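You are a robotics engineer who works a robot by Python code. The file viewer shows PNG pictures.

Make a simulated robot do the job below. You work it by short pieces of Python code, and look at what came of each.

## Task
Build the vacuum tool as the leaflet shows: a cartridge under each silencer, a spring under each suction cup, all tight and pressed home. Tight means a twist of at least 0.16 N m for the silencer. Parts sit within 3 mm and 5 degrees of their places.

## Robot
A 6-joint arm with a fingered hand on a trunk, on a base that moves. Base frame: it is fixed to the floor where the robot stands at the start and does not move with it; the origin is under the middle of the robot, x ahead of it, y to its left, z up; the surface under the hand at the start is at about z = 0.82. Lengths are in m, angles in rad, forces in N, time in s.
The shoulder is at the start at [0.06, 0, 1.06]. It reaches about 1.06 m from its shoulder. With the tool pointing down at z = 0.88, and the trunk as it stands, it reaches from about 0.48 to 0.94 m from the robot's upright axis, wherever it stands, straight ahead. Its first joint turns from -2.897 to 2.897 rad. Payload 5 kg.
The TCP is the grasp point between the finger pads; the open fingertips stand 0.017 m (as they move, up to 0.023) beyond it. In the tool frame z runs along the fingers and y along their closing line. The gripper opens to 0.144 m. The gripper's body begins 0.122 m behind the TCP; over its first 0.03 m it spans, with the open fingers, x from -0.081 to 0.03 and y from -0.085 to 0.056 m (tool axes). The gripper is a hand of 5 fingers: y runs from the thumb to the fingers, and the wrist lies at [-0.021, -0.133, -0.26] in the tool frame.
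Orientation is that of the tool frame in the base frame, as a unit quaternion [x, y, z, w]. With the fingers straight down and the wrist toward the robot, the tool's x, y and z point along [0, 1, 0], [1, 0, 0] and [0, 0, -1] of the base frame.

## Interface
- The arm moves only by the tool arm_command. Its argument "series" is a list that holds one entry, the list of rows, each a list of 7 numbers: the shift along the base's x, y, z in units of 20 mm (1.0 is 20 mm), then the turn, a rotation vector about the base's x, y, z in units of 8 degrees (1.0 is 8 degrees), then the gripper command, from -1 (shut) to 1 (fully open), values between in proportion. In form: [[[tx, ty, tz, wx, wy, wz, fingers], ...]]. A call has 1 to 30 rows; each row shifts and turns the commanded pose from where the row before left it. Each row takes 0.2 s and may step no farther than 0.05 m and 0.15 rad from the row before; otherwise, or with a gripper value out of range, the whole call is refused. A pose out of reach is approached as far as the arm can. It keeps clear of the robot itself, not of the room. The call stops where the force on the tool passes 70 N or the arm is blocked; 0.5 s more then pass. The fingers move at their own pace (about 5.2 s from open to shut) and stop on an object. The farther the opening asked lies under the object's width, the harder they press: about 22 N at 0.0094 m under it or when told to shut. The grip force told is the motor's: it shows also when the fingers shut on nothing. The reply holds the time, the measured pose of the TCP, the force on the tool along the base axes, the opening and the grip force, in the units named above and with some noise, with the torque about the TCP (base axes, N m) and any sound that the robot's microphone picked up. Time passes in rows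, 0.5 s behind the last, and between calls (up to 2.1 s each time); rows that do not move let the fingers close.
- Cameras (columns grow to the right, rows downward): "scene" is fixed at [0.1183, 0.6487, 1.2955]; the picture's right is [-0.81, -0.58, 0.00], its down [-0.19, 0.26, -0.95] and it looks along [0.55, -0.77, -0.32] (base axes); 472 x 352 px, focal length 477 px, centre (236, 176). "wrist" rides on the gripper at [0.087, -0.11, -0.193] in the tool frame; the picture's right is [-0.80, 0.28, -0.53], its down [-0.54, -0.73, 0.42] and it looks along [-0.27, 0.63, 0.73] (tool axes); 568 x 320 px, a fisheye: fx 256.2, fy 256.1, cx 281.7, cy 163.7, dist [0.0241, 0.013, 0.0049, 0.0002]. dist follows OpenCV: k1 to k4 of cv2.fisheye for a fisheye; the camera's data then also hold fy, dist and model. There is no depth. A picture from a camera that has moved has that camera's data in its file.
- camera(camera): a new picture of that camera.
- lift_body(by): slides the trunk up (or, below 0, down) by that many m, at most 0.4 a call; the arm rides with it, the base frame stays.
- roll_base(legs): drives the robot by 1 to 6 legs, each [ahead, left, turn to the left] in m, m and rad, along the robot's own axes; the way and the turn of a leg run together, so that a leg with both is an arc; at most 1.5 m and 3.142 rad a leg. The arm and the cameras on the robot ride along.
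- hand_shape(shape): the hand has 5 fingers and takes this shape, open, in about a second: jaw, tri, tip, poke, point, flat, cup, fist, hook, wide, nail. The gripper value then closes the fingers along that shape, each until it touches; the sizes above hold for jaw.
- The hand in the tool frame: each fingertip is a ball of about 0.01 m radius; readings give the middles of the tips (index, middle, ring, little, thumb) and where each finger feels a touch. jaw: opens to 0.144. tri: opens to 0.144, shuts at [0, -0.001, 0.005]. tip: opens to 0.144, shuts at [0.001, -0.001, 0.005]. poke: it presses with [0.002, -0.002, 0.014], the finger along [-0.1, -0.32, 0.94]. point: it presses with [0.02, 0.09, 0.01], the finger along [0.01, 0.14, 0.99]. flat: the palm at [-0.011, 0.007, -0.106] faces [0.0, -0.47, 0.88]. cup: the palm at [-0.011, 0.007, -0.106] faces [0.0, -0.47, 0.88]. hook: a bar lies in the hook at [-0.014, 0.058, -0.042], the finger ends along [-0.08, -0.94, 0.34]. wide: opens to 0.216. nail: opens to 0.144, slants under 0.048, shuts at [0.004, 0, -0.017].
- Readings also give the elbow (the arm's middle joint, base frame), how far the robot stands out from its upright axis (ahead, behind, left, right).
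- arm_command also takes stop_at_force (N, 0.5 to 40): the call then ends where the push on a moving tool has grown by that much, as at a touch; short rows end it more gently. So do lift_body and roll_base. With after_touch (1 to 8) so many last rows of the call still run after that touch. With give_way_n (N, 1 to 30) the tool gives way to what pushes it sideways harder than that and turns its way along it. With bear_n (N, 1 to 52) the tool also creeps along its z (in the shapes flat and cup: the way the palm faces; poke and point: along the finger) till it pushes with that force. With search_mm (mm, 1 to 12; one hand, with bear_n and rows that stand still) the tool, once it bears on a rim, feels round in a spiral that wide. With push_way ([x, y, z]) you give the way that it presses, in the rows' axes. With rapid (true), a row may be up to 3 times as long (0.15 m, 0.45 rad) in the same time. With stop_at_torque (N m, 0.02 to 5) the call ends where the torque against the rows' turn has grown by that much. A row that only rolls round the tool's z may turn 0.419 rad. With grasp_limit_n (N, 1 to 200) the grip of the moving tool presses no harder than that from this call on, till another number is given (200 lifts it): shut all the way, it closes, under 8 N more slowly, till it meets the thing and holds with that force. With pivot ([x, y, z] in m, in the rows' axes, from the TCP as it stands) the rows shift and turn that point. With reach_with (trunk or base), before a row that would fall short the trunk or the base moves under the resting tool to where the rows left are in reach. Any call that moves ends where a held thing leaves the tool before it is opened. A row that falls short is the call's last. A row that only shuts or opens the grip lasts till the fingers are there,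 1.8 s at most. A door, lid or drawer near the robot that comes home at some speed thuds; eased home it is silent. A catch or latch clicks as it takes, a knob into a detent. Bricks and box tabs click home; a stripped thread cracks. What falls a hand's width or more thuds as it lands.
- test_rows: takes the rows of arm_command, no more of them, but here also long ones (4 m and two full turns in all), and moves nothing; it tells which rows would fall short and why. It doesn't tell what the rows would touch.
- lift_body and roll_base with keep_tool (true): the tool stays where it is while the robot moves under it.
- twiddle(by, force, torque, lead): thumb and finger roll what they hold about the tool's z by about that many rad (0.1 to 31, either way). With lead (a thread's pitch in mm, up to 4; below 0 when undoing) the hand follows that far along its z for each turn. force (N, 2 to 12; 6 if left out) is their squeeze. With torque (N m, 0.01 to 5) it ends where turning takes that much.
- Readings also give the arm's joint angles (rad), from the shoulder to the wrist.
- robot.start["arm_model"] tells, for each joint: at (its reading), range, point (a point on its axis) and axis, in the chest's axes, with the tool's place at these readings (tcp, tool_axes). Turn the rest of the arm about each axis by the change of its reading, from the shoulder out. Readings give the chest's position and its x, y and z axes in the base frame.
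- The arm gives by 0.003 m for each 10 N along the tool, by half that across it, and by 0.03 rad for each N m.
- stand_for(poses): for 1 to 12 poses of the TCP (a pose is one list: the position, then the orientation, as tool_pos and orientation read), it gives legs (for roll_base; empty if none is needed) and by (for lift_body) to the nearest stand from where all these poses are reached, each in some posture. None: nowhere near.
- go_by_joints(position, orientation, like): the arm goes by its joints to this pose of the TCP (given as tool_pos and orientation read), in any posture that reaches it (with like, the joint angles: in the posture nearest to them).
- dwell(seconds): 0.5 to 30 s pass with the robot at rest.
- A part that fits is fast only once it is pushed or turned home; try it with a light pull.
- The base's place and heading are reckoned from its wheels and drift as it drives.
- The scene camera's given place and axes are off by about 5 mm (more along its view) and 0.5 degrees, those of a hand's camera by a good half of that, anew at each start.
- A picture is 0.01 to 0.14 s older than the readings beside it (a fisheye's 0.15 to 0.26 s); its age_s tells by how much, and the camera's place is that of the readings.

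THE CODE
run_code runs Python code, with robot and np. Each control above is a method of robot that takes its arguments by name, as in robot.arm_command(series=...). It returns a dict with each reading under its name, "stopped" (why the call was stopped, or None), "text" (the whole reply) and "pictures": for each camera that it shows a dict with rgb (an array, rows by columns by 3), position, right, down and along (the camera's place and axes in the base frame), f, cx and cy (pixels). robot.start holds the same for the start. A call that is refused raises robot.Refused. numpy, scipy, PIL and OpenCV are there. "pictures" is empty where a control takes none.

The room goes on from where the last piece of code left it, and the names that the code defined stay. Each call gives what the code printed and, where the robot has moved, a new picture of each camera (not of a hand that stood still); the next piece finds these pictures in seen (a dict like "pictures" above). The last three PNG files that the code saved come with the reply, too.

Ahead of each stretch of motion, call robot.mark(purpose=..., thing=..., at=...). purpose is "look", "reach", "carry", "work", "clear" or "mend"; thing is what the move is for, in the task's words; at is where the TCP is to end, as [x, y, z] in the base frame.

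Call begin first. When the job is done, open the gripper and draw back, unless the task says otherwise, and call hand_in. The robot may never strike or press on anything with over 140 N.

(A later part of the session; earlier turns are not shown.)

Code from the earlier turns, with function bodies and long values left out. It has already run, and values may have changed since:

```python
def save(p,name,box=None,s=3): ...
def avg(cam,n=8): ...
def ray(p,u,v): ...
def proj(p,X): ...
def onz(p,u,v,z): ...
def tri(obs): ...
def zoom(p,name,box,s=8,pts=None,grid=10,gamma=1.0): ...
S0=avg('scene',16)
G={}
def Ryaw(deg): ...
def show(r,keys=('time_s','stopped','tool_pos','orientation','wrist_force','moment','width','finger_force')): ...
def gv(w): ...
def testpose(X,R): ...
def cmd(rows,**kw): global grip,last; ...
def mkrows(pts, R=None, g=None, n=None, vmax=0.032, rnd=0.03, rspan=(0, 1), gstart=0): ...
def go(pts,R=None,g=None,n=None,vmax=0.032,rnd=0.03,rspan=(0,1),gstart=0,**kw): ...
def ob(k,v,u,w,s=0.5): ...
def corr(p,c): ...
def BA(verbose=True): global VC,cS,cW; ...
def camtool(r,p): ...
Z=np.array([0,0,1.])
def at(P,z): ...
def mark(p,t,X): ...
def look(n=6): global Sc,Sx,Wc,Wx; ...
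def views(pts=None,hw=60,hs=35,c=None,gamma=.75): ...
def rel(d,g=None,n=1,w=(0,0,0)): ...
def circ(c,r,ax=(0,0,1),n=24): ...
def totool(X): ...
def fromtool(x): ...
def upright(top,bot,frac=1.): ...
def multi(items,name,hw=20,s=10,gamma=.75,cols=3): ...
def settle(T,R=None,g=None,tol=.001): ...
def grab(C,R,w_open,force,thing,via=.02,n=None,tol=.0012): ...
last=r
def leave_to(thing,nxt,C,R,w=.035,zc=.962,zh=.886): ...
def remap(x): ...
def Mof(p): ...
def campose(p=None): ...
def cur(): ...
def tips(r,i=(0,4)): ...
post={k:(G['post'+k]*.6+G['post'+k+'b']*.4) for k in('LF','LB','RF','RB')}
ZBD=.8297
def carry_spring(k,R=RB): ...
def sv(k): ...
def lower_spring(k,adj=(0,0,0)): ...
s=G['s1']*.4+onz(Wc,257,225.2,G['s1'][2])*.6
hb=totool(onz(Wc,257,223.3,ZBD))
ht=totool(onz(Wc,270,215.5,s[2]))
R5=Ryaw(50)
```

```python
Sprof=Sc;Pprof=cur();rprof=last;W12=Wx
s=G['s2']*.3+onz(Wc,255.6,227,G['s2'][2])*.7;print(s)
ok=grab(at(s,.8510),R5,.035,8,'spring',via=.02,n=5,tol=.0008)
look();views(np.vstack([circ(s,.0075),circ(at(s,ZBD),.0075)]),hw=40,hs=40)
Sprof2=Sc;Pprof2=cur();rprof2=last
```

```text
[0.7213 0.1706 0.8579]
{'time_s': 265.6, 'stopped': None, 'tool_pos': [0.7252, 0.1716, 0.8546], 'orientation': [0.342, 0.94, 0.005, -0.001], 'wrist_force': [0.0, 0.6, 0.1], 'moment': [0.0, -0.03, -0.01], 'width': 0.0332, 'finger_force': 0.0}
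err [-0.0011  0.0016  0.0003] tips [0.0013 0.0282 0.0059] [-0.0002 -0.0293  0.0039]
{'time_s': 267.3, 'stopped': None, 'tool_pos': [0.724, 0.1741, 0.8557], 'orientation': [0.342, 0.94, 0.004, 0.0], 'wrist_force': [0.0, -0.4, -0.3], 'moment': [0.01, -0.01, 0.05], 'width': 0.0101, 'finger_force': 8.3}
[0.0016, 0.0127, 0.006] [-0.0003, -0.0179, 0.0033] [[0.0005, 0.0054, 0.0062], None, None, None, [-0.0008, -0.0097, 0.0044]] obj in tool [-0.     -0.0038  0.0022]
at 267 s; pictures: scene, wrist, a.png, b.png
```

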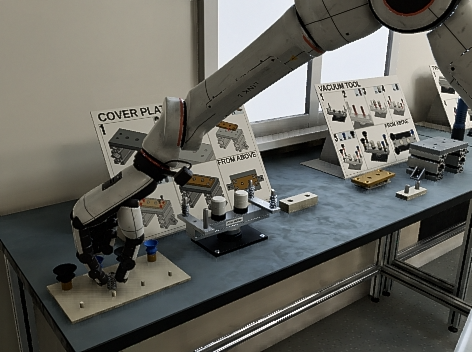

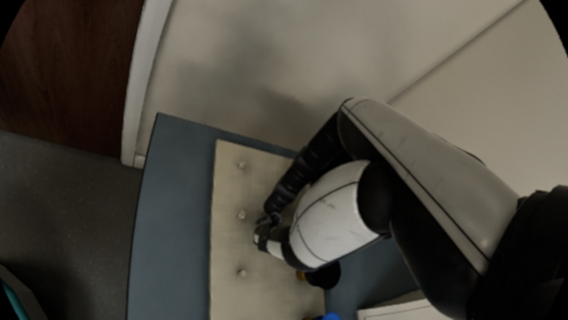

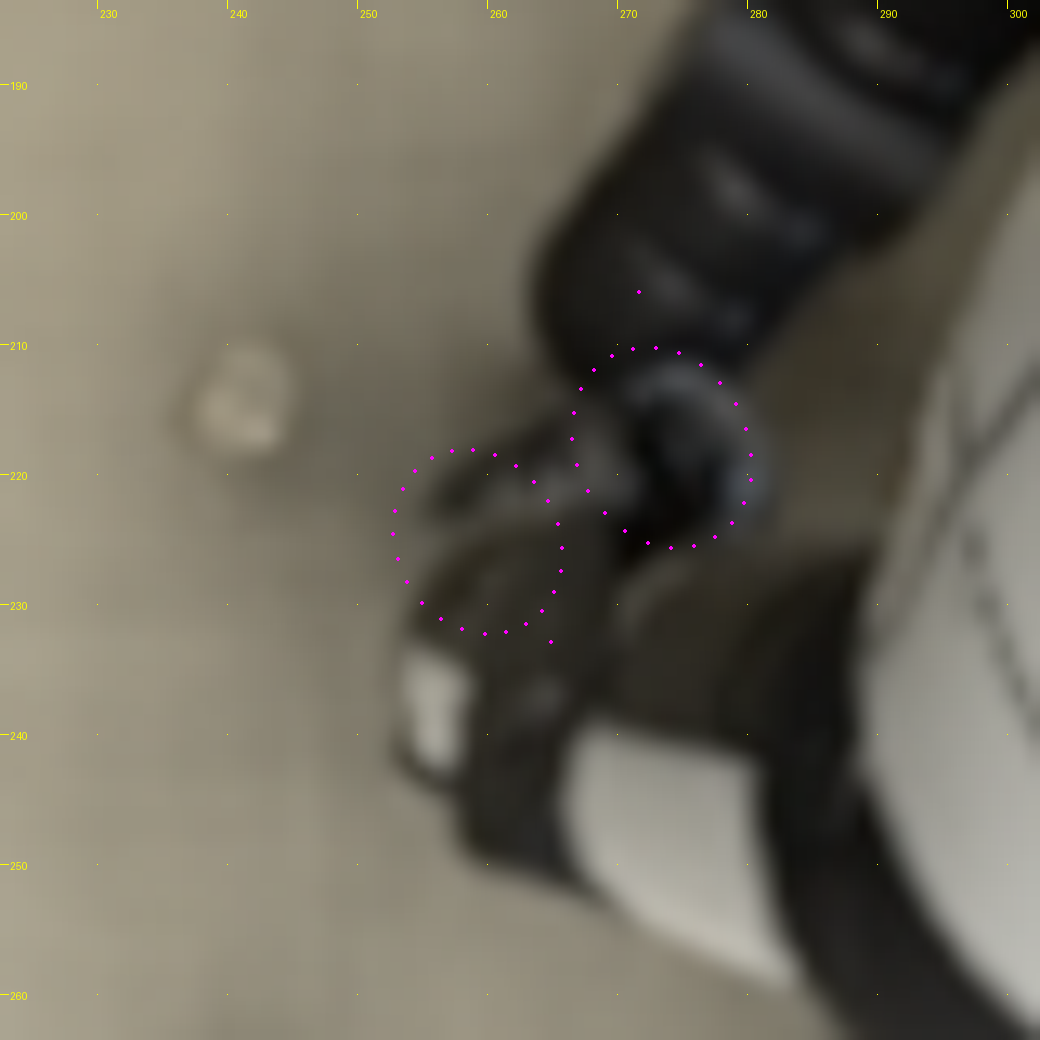

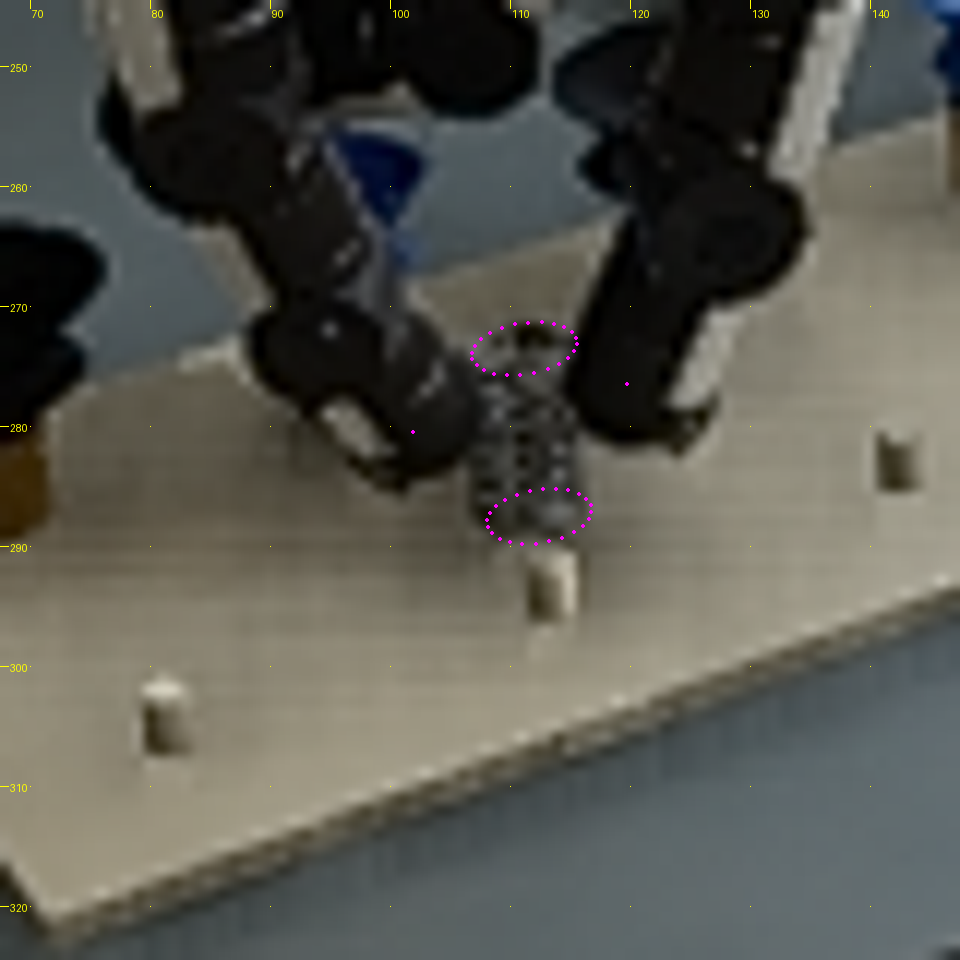

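```python
hb=totool(onz(Wc,260.3,225.3,ZBD));ht=totool(onz(Wc,274.2,218.3,s[2]));print(hb,ht)
carry_spring('LF',Ryaw(20))
```

```text
[-0.0011 -0.0036  0.0235] [-0.0008 -0.0038 -0.0046]
{'time_s': 271.0, 'stopped': None, 'tool_pos': [0.6648, -0.0196, 0.9634], 'orientation': [0.574, 0.819, -0.001, -0.001], 'wrist_force': [-0.6, 0.6, -0.5], 'moment': [0.03, 0.01, 0.0], 'width': 0.0096, 'finger_force': 8.3}
[0.0008, 0.0129, 0.0061] [-0.0003, -0.0179, 0.0033] [[0.0009, 0.0059, 0.0056], None, None, None, [-0.0016, -0.0087, 0.0039]] [0.171, 0.229, 0.0, 1.866, 0.44, 0.642, -1.126]
top [ 0.6602 -0.0201  0.9682] [274.2 218.3] [205.6087 191.014 ]
bot [ 0.6604 -0.0203  0.9401] [260.3 225.3] [205.8147 204.5376]
post [ 0.6623 -0.0193  0.932 ] [257.1044 225.154 ] [204.7656 208.3158]
at 271 s; pictures: scene, wrist, a.png, b.png
```

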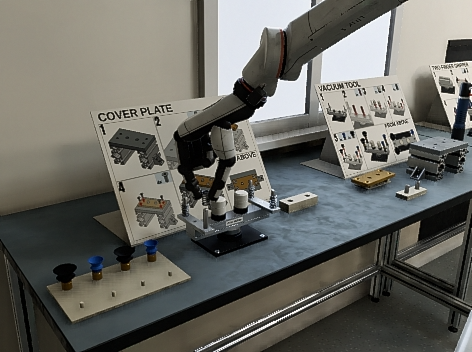

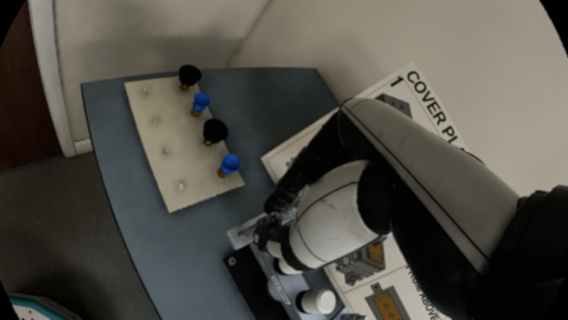

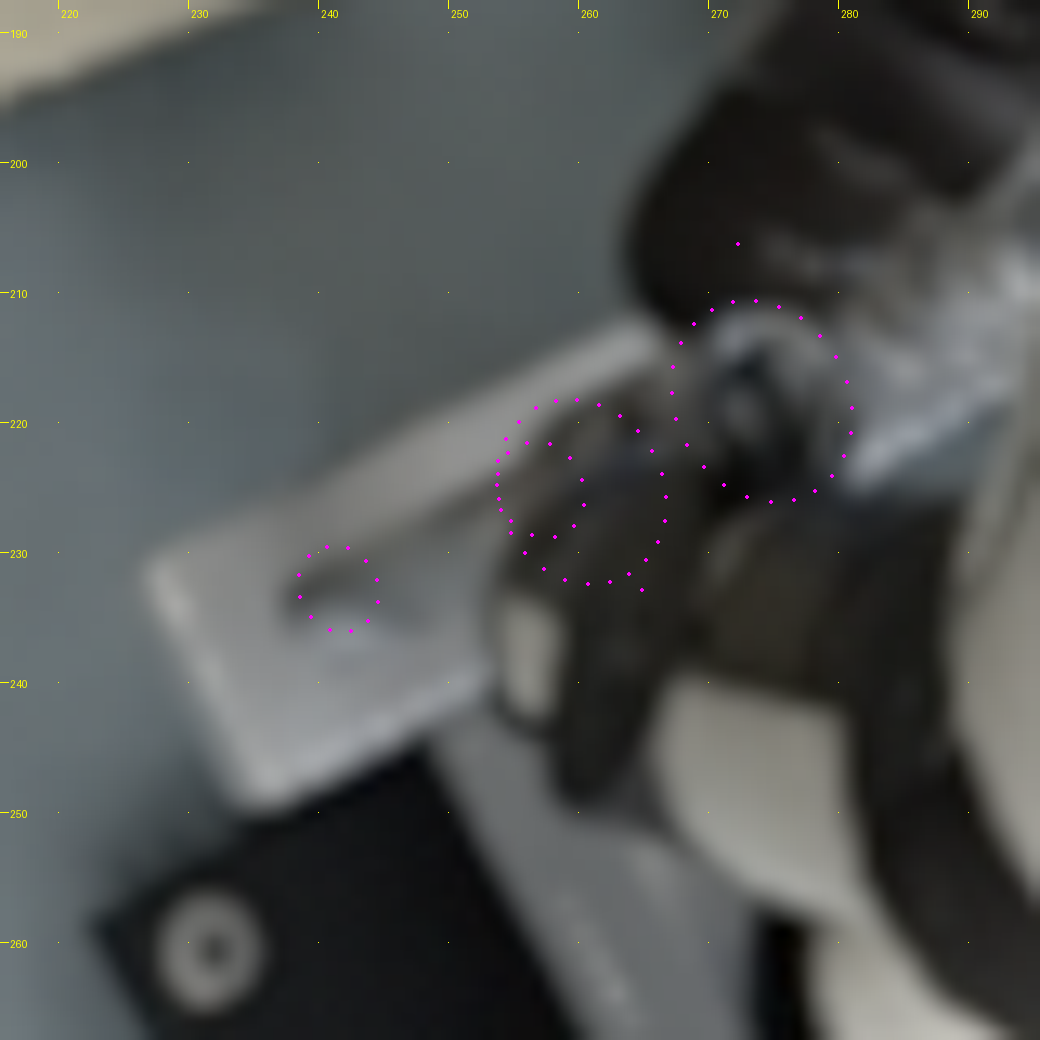

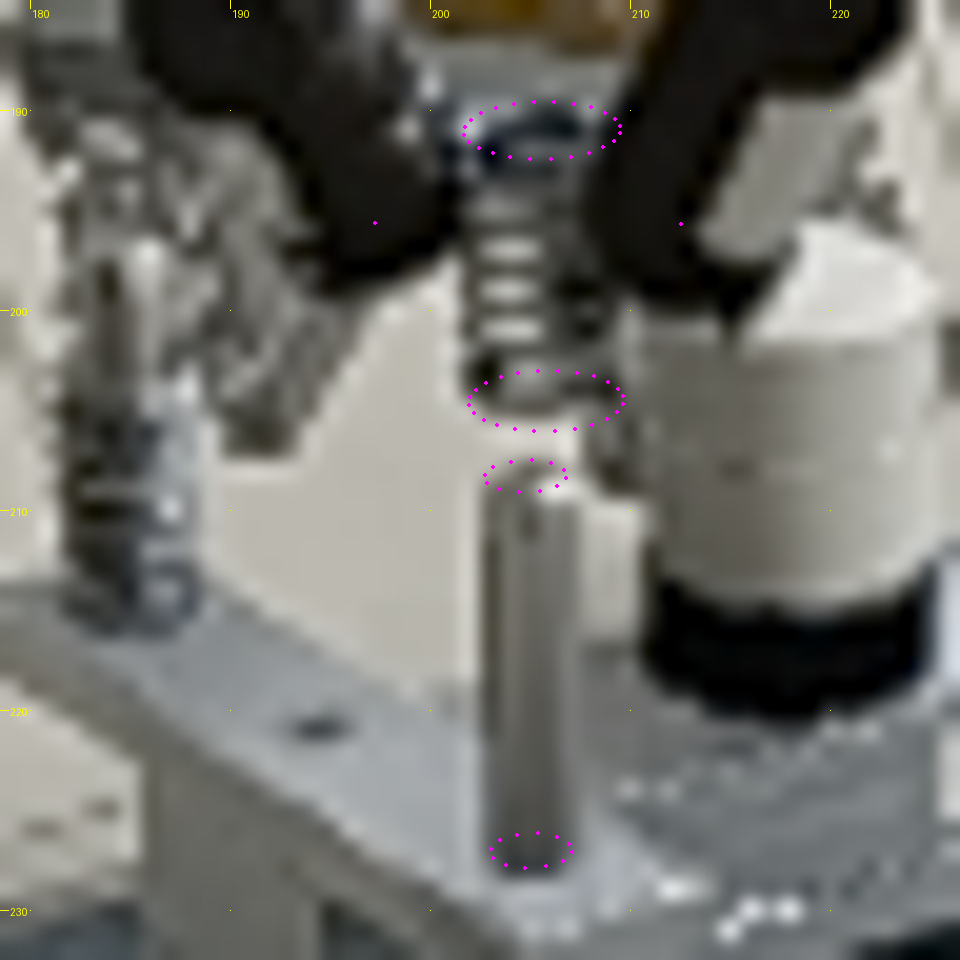

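```python
lower_spring('LF',adj=(-.001,-.0001,0))
zoom(S0,'c.png',(45,235,165,295),12,gamma=.55)
```

```text
e [0.0009 0.0009 0.    ]
e [-0.0011 -0.0001  0.    ] [ 0.6624 -0.0193  0.9343]
{'time_s': 274.4, 'stopped': None, 'tool_pos': [0.6657, -0.0184, 0.9169], 'orientation': [0.573, 0.819, 0.0, -0.001], 'wrist_force': [0.9, 0.0, 0.3], 'moment': [0.02, 0.0, -0.03], 'width': 0.0096, 'finger_force': 8.0}
chest axes: [[1.0, 0.0, -0.0012], [0.0, 1.0, -0.0002], [0.0012, 0.0002, 1.0]] [ 0.6631 -0.0198  0.8921]
top [ 0.6629 -0.0194  0.9203] [274.2 218.3] [204.6497 213.7586]
bot [ 0.6631 -0.0198  0.8921] [260.3 225.3] [204.8953 226.8035]
post [ 0.6623 -0.0193  0.932 ] [280.4349 215.3078] [204.7656 208.3158]
at 274 s; pictures: scene, wrist, a.png, b.png, c.png
```

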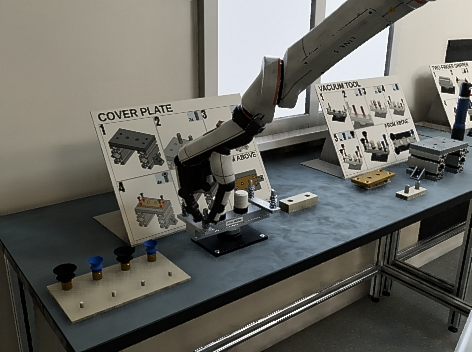

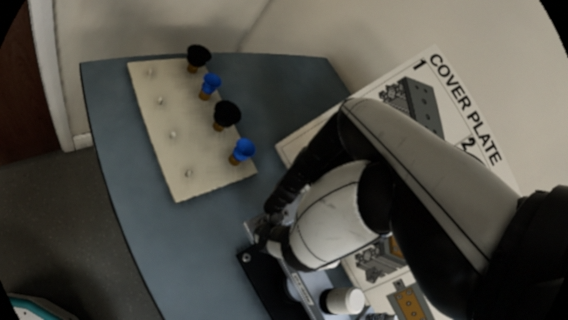

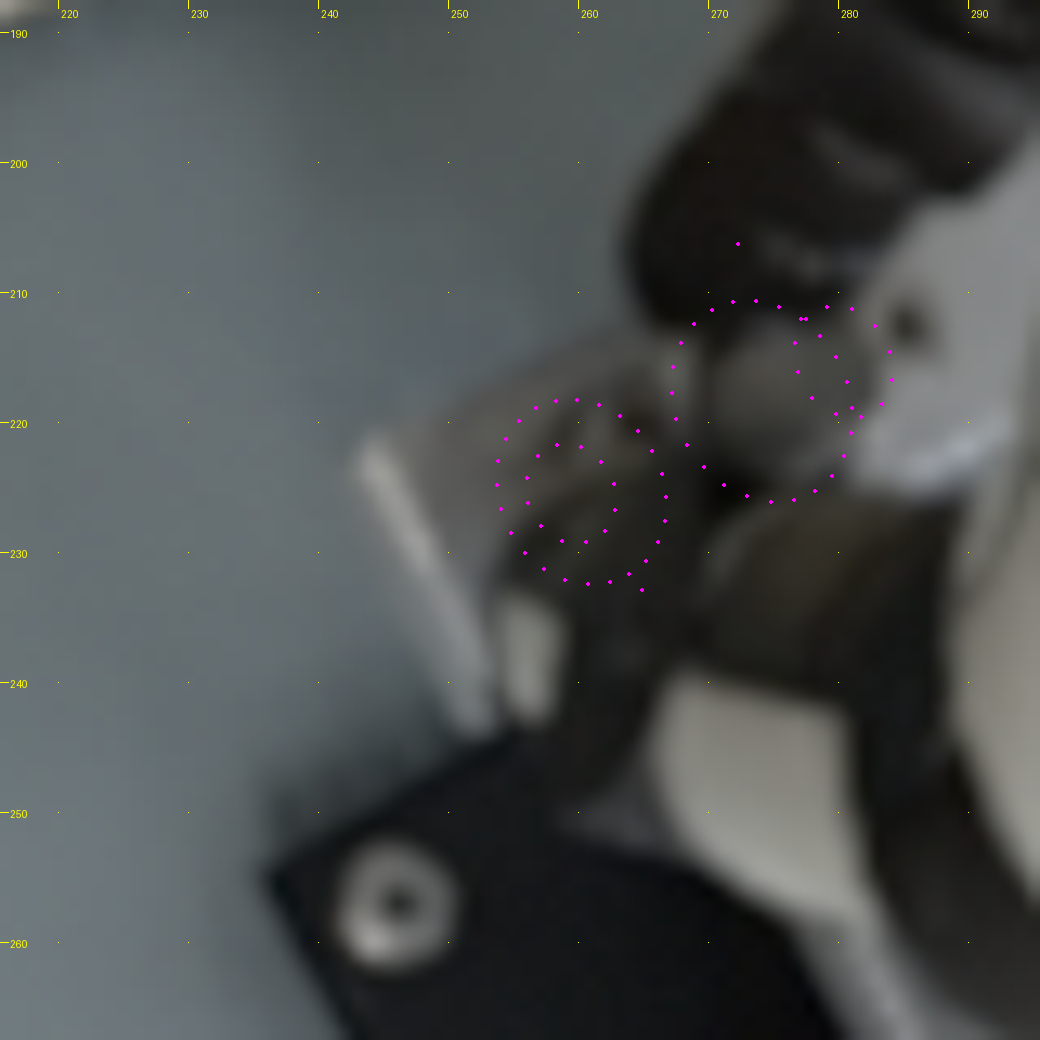

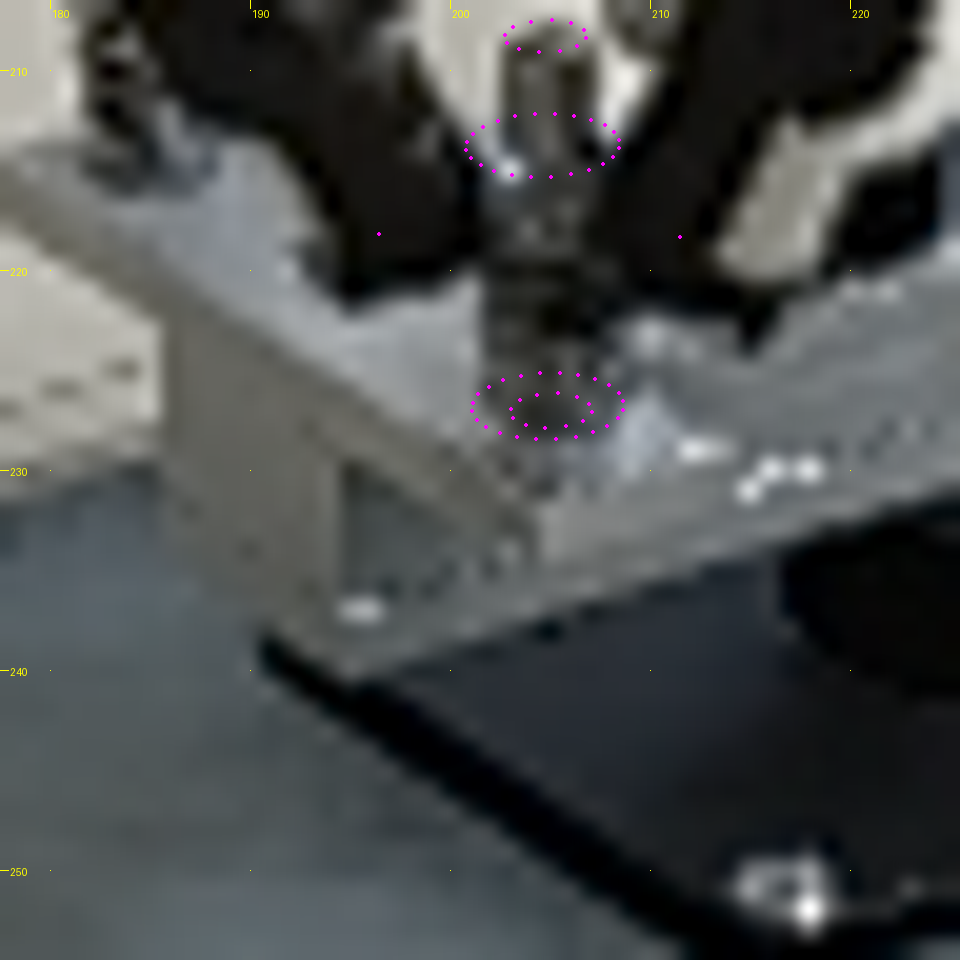

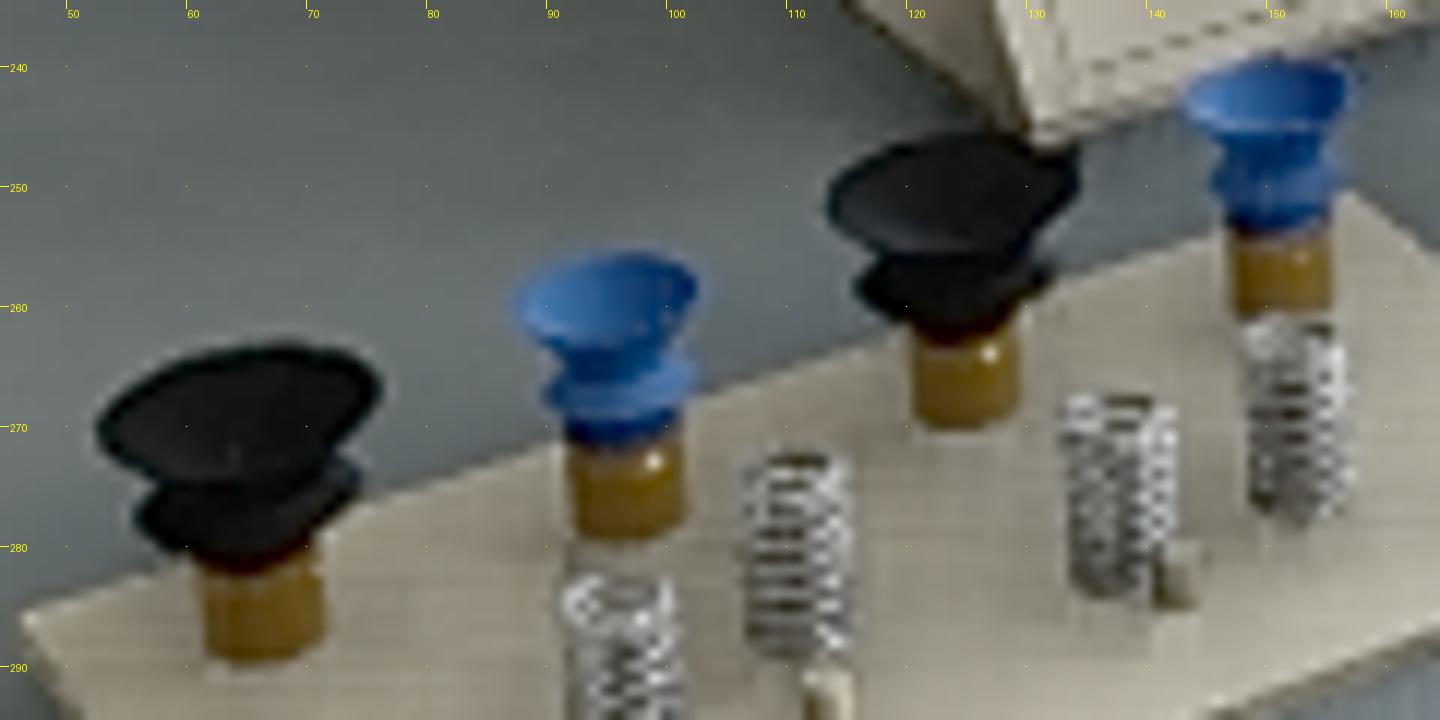

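```python
RC=Ryaw(3)
leave_to('spring','suction cup',G['cupB2'],RC,w=.042,zc=.955,zh=.90)
PB=[(0,.008),(.016,.008),(.024,.0102),(.039,.0125)];PK=[(0,.008),(.016,.008),(.024,.0158),(.039,.0195)]
def cupm(b,prof,ax=Z,n=20):
    ax=np.array(ax)/np.linalg.norm(ax);return np.vstack([circ(b+h*ax,r_,ax,n) for h,r_ in prof])
views(np.vstack([cupm(at(G['cupB2'],ZBD),PB),cupm(at(G['cupK2'],ZBD),PK)]),hw=55,hs=30,c=(G['cupB2']+G['cupK2'])/2,gamma=.6)
print(proj(Wc,at(G['cupB2'],ZBD+.039)),proj(Wc,at(G['cupB2'],ZBD)))
zoom(Sc,'c.png',(170,160,290,250),9)
```

```text
{'time_s': 279.0, 'stopped': None, 'tool_pos': [0.742, 0.0573, 0.9002], 'orientation': [0.687, 0.726, 0.005, 0.0], 'wrist_force': [0.7, 0.1, 0.0], 'moment': [-0.03, -0.01, -0.02], 'width': 0.0404, 'finger_force': 0.2}
[[-0.0002, 0.0319, 0.0055], [-0.0111, -0.006, -0.0687], [-0.0345, -0.0096, -0.0794], [-0.0517, -0.0112, -0.0879], [-0.0004, -0.0313, 0.0047]] [-0.051, 0.445, 0.0, 1.733, -0.063, 0.358, -0.115]
[255.9654 227.4529] [240.8615 235.0526]
at 279 s; pictures: scene, wrist, a.png, b.png, c.png
```

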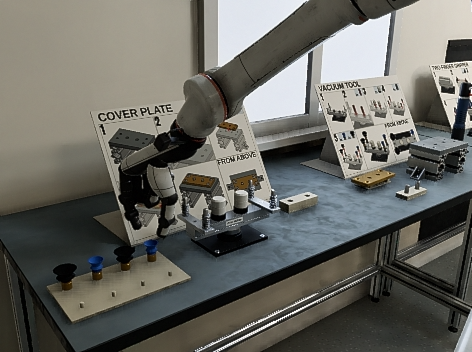

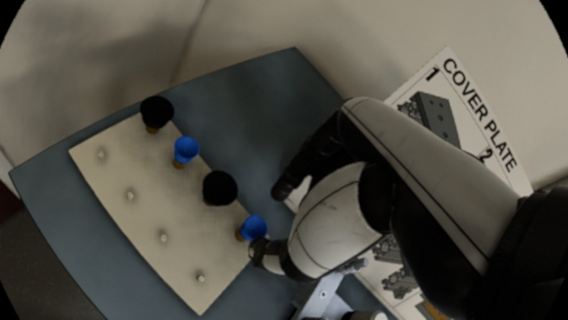

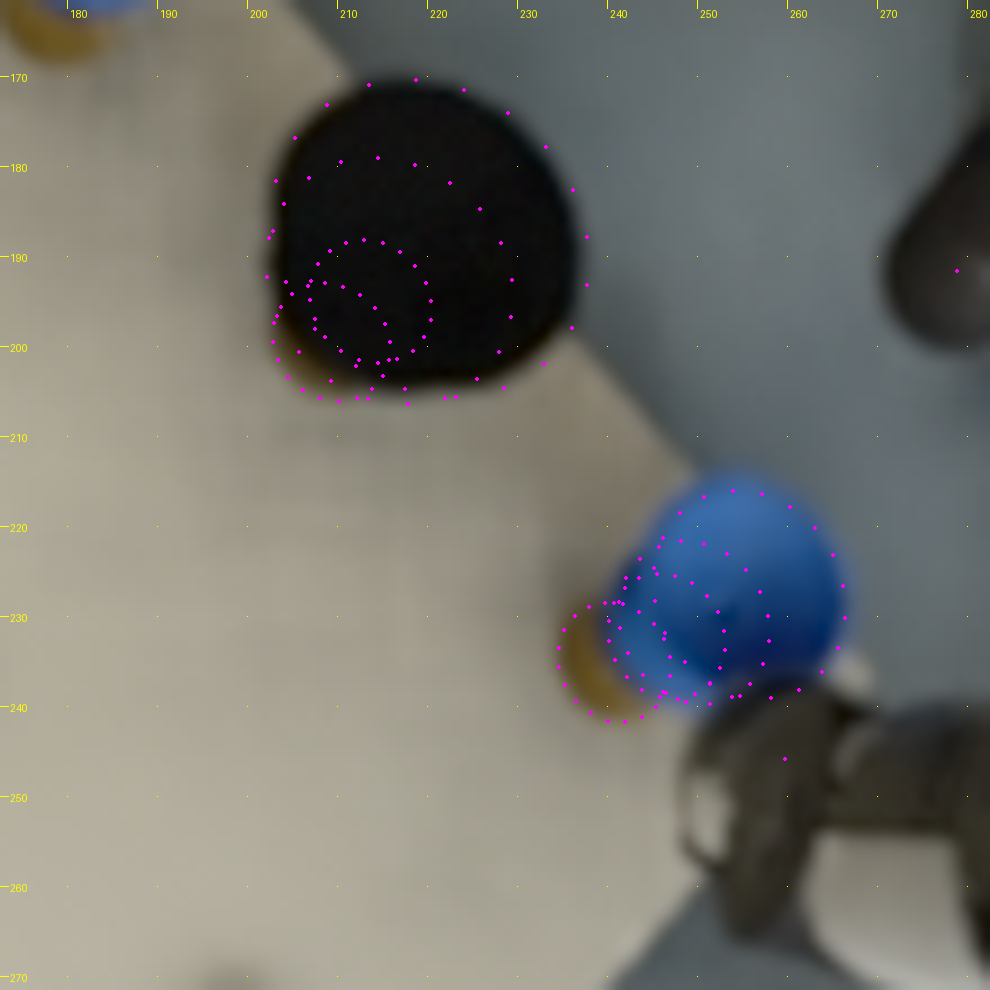

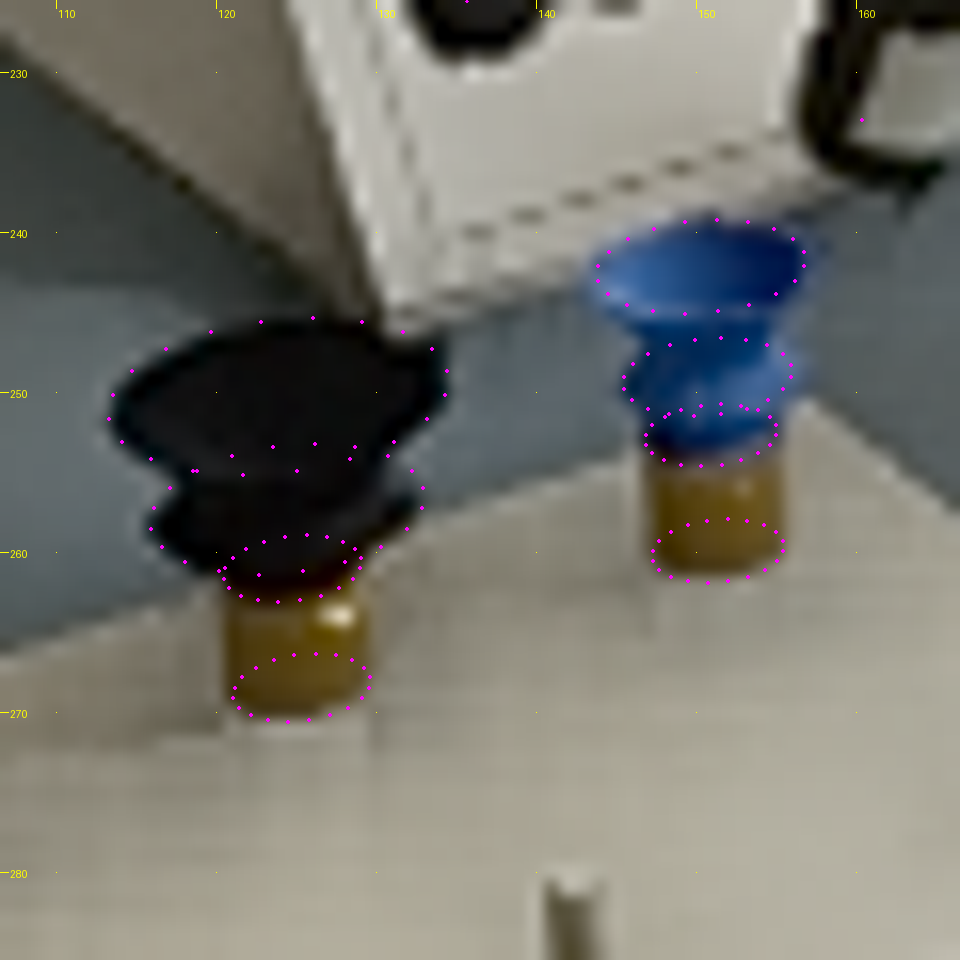

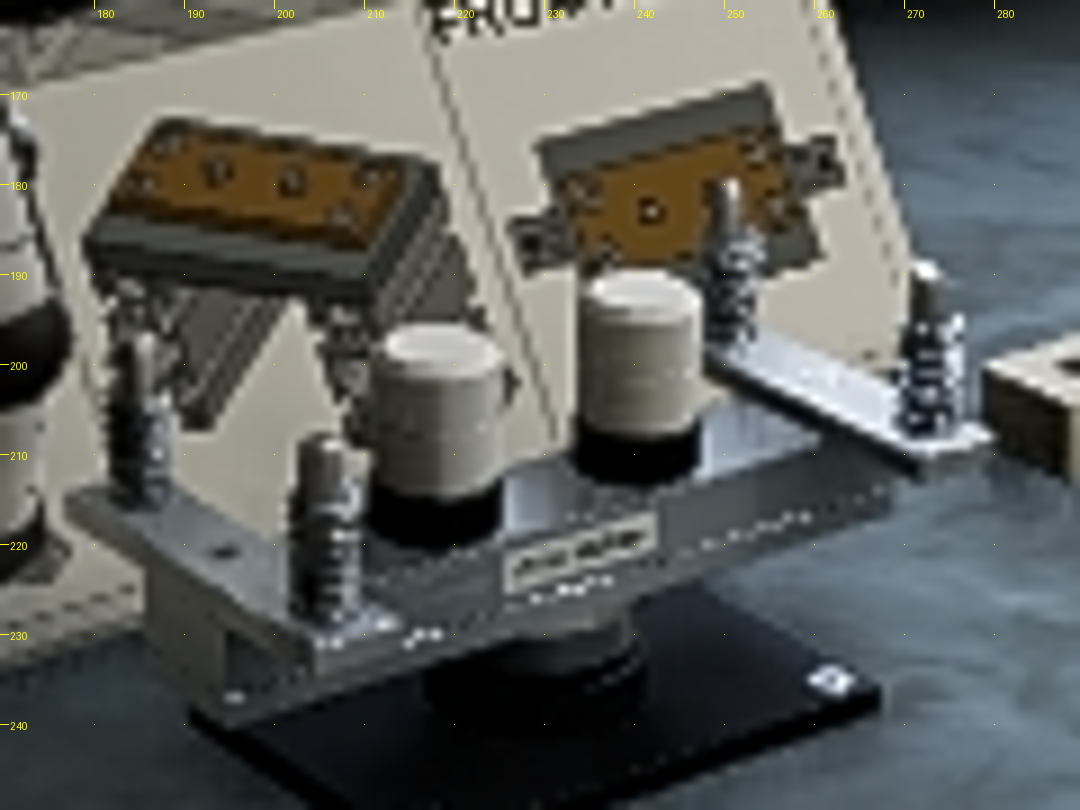

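```python
PB=[(0,.008),(.016,.008),(.024,.0104),(.039,.013)];PK=[(0,.008),(.016,.008),(.024,.0152),(.039,.019)]
c=at(G['cupB2'],ZBD)+[.0004,0,0]
ok=grab(c+.0285*Z,RC,.042,12,'suction cup',via=.02,n=5,tol=.0008)
look();views(cupm(c,PB),hw=40,hs=25,gamma=.6)
```

```text
{'time_s': 280.5, 'stopped': None, 'tool_pos': [0.7408, 0.0563, 0.8609], 'orientation': [0.688, 0.726, -0.002, 0.002], 'wrist_force': [0.7, 0.2, 0.0], 'moment': [-0.01, -0.02, -0.02], 'width': 0.0404, 'finger_force': 0.1}
err [ 0.0003  0.0012 -0.0001] tips [-0.0002  0.0319  0.0055] [-0.0004 -0.0313  0.0047]
{'time_s': 282.3, 'stopped': None, 'tool_pos': [0.741, 0.0579, 0.8595], 'orientation': [0.688, 0.726, -0.002, 0.004], 'wrist_force': [1.1, -0.3, 0.5], 'moment': [0.0, -0.06, 0.0], 'width': 0.0159, 'finger_force': 12.0}
[0.0013, 0.0158, 0.0063] [0.0007, -0.0195, 0.0036] [[0.0009, 0.0109, 0.0038], None, None, None, [0.0004, -0.013, -0.0017]] obj in tool [-0.0001 -0.0034  0.0022]
at 282 s; pictures: scene, wrist, a.png, b.png
```

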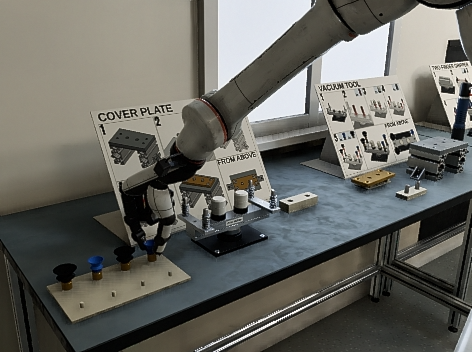

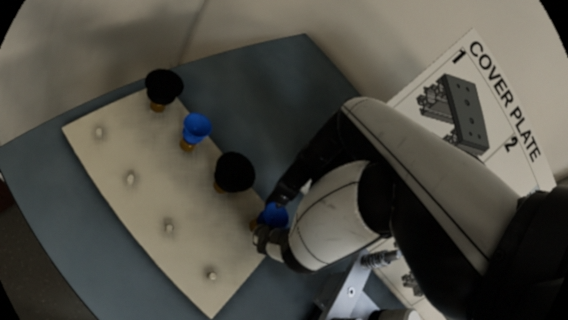

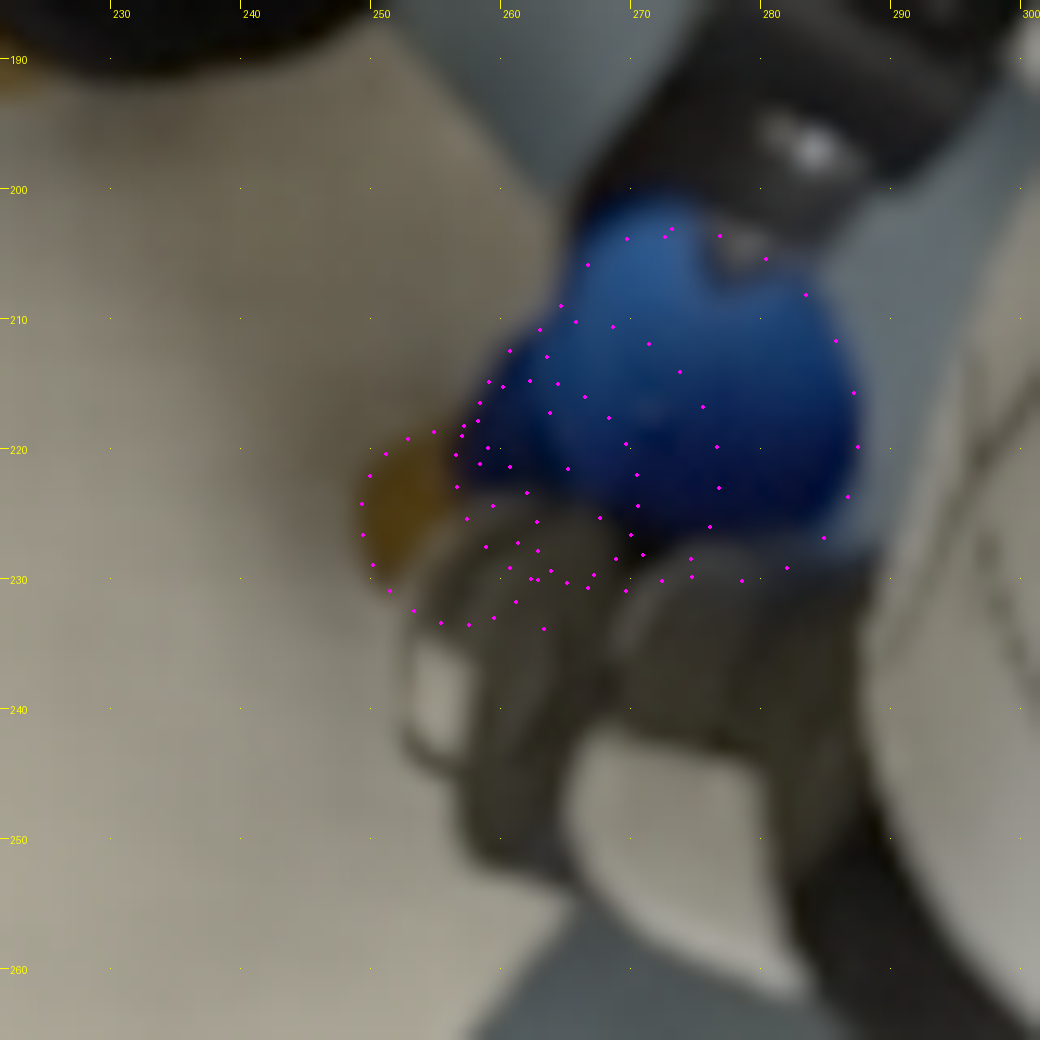

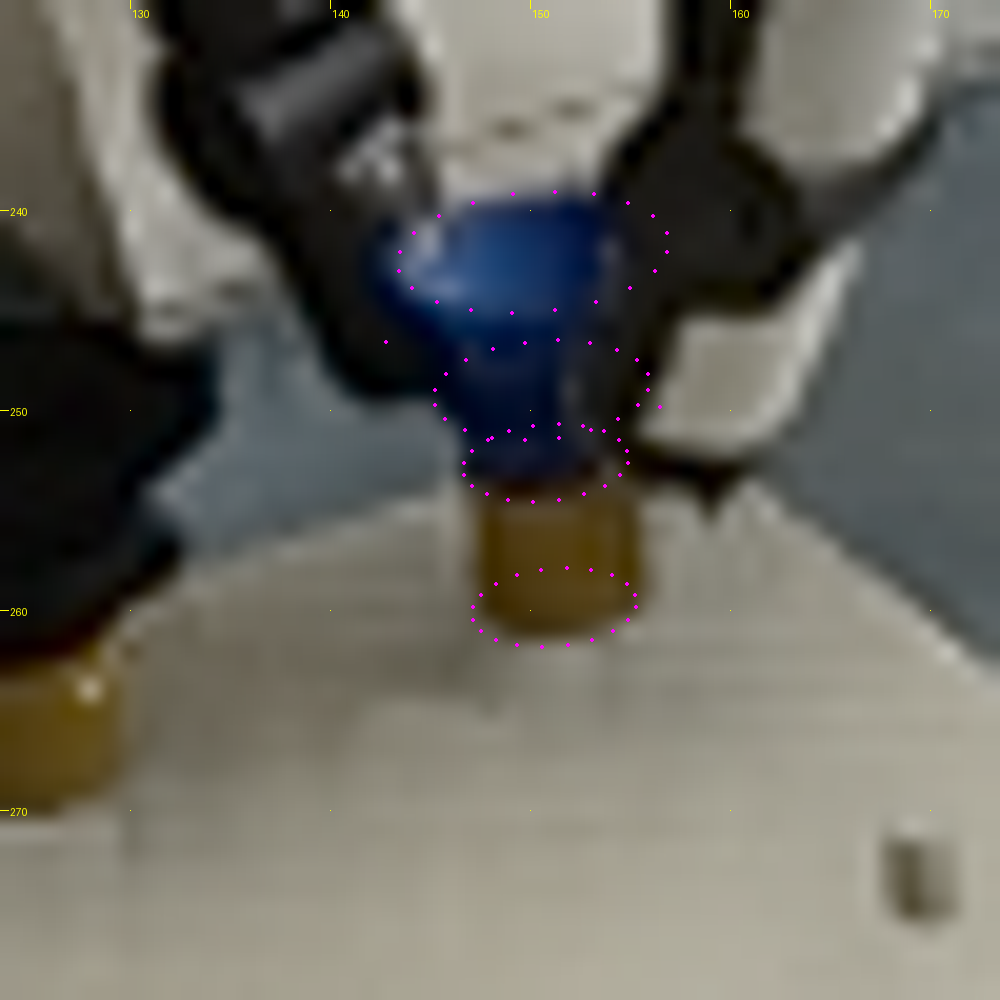

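```python
hb=totool(c);ht=totool(c+.039*Z);print(hb,ht)
def cv(k,prof,show_all=True):
    t,b=fromtool(ht),fromtool(hb)
    views(np.vstack([cupm(b,prof,t-b),circ(post[k],.004,n=12)]),hw=40,hs=24,c=cur()[0]-.014*Z,gamma=.6)
    print('top',t,proj(Wc,t),proj(Sc,t));print('bot',b,proj(Wc,b),proj(Sc,b));print('post',post[k],proj(Wc,post[k]),proj(Sc,post[k]))
def carry_cup(k,R,prof,zc=.995):
    p,_=cur()
    T=at(post[k],.941)-R.apply(hb)
    mark('carry','suction cup',T)
    r=cmd(rel(.003*Z)+rel(.012*Z,n=2),stop_at_force=8);show(r)
    if 'stopped in' in r['text']: print(r['text']);return
    rows=mkrows([at(p,zc),at(T,zc),T],R,rnd=.05,rspan=(.15,.8))
    t=robot.test_rows(series=[[[float(x) for x in q] for q in rows]])['text']
    if not t.startswith('every'): print(t);return
    r=cmd(rows);show(r);print(r['fingertips'][0],r['fingertips'][4],r.get('touch'),r['joint angles'])
    look(8);cv(k,prof)
carry_cup('RB',Ryaw(0),PB)
```

```text
[ 0.0001 -0.0033  0.0307] [-0.0002 -0.0034 -0.0083]
{'time_s': 283.3, 'stopped': None, 'tool_pos': [0.7395, 0.0566, 0.8739], 'orientation': [0.687, 0.726, -0.002, 0.004], 'wrist_force': [0.4, 1.1, -0.4], 'moment': [0.0, 0.01, -0.02], 'width': 0.0155, 'finger_force': 12.0}
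{'time_s': 287.4, 'stopped': None, 'tool_pos': [0.6894, -0.2108, 0.9703], 'orientation': [0.709, 0.705, 0.002, 0.0], 'wrist_force': [0.0, 0.2, 0.2], 'moment': [-0.05, 0.0, -0.02], 'width': 0.0165, 'finger_force': 12.8}
[0.0023, 0.0164, 0.0065] [0.0011, -0.0197, 0.0035] [[0.0002, 0.0103, 0.0032], None, None, None, [0.0, -0.0131, -0.0003]] [0.436, 0.358, 0.0, 1.672, 0.326, 0.654, -0.948]
top [ 0.6861 -0.2109  0.9792] [275.8566 216.5274] [249.7608 159.723 ]
bot [ 0.6861 -0.2106  0.9402] [256.2107 226.1358] [249.4109 176.127 ]
post [ 0.6836 -0.2096  0.932 ] [251.1367 229.4425] [250.0179 179.8719]
at 287 s; pictures: scene, wrist, a.png, b.png
```

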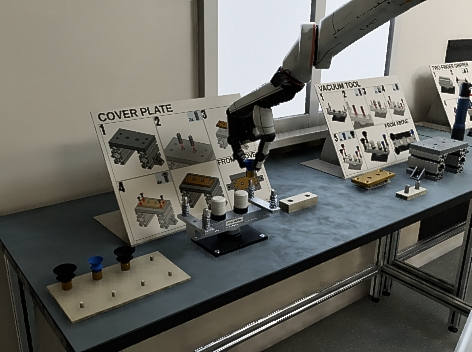

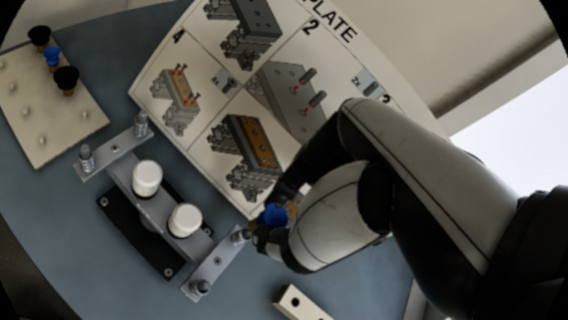

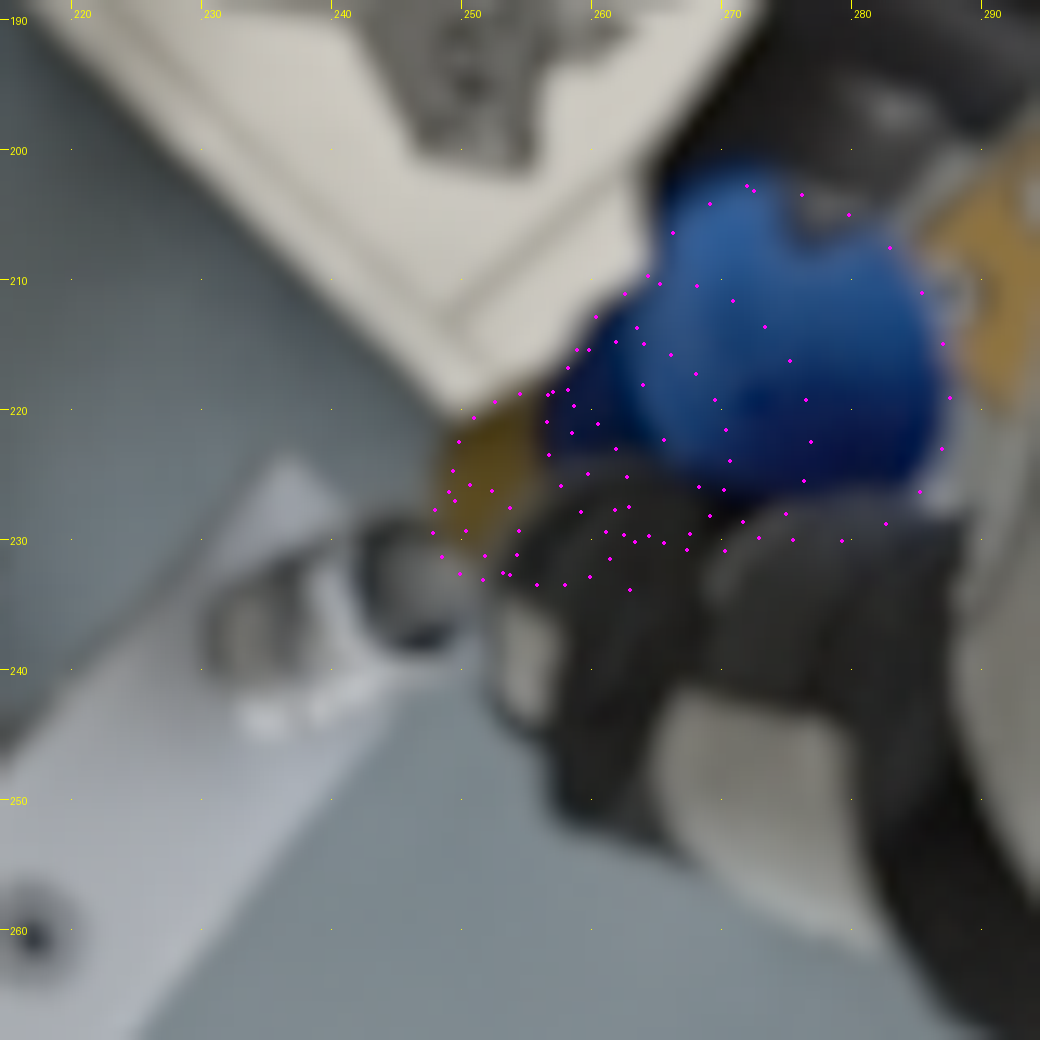

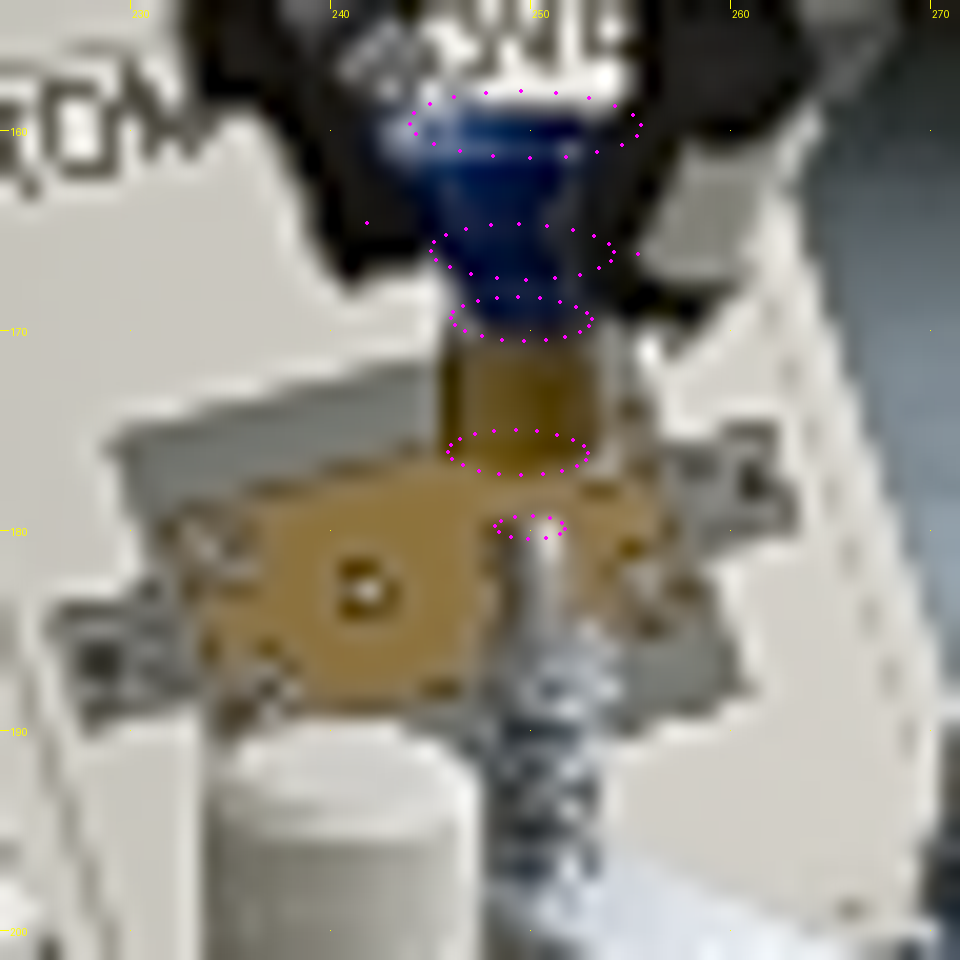

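```python
b,res=tri([(Wc,255.1,226.2),(Sc,249.5,176.3)]);print(b,res)
t,res=tri([(Wc,275,215.3),(Sc,249,159.9)]);print(t,res)
hb=totool(b);ht=totool(t)
def lower_cup(k,prof,adj=(0,0,0),R=None):
    b=fromtool(hb);Rn=cur()[1] if R is None else R
    T=at(post[k]+np.array(adj),.9352)-Rn.apply(hb);p=cur()[0];T[:2]=p[:2]+.85*(T-p)[:2]
    mark('carry','suction cup',T-.014*Z)
    cmd(mkrows([T],Rn,n=2))
    b=fromtool(hb);e=post[k]-b+np.array(adj);e[2]=0;print('e',e,b)
    r=cmd(rel(e*.6-.001*Z)+rel(-.020*Z,n=10),stop_at_force=4);print(r['text']);print(fromtool(hb))
    look(6);cv(k,prof)
lower_cup('RB',PB,adj=(-.0005,.0002,0))
```

```text
[ 0.6853 -0.2095  0.9403] [array([0. , 0.1]), array([-0., -0.])]
[ 0.6871 -0.2098  0.9788] [array([ 0. , -0.2]), array([0.1, 0. ])]
e [-0.0001 -0.0007  0.    ] [ 0.6832 -0.2087  0.9347]
time_s: 290.9
tool_pos: [0.6888, -0.2099, 0.9501]
orientation: [0.709, 0.705, 0.002, 0.002]
wrist_force: [0.7, -1.1, 0.0]
moment: [-0.02, -0.12, 0.0]
width: 0.0178
finger_force: 12.1
shape: tip
fingertips: [[0.0006, 0.0144, 0.0047], [-0.0116, -0.0048, -0.0829], [-0.0349, -0.0065, -0.0936], [-0.0536, -0.008, -0.1004], [0.0011, -0.0196, 0.0031]]
touch: [[-0.0001, 0.0087, 0.0061], -, -, -, [0.0, -0.0137, -0.0016]]
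joint angles: [0.44, 0.375, 0.0, 1.705, 0.387, 0.602, -0.988]
elbow: [0.2113, -0.0683, 1.3743]
joints allow a turn about the tool's z of: [0.175, -1.571]
trunk travel left (down, up): [-0.469, 0.121]
robot x, y, heading: [-0.0023, 0.0012, 0.005]
stands out: [0.749, 0.319, 0.319, 0.319]
chest position: [0.0005, -0.0004, 1.0607]
chest axes: [[1.0, 0.0, -0.0012], [0.0, 1.0, 0.0003], [0.0012, -0.0003, 1.0]]
heard: snap
stopped in row 11: the force on the tool changed by as much as was asked; the commanded pose now lies on the row's line, as far along as the tool got
[ 0.6846 -0.2093  0.919 ]
top [ 0.6863 -0.2095  0.9575] [275.0038 215.0912] [249.1777 169.0262]
bot [ 0.6846 -0.2093  0.919 ] [255.1011 226.3121] [249.4807 185.1862]
post [ 0.6836 -0.2096  0.932 ] [261.0137 224.2994] [250.0179 179.8719]
at 291 s; pictures: scene, wrist, a.png, b.png
```

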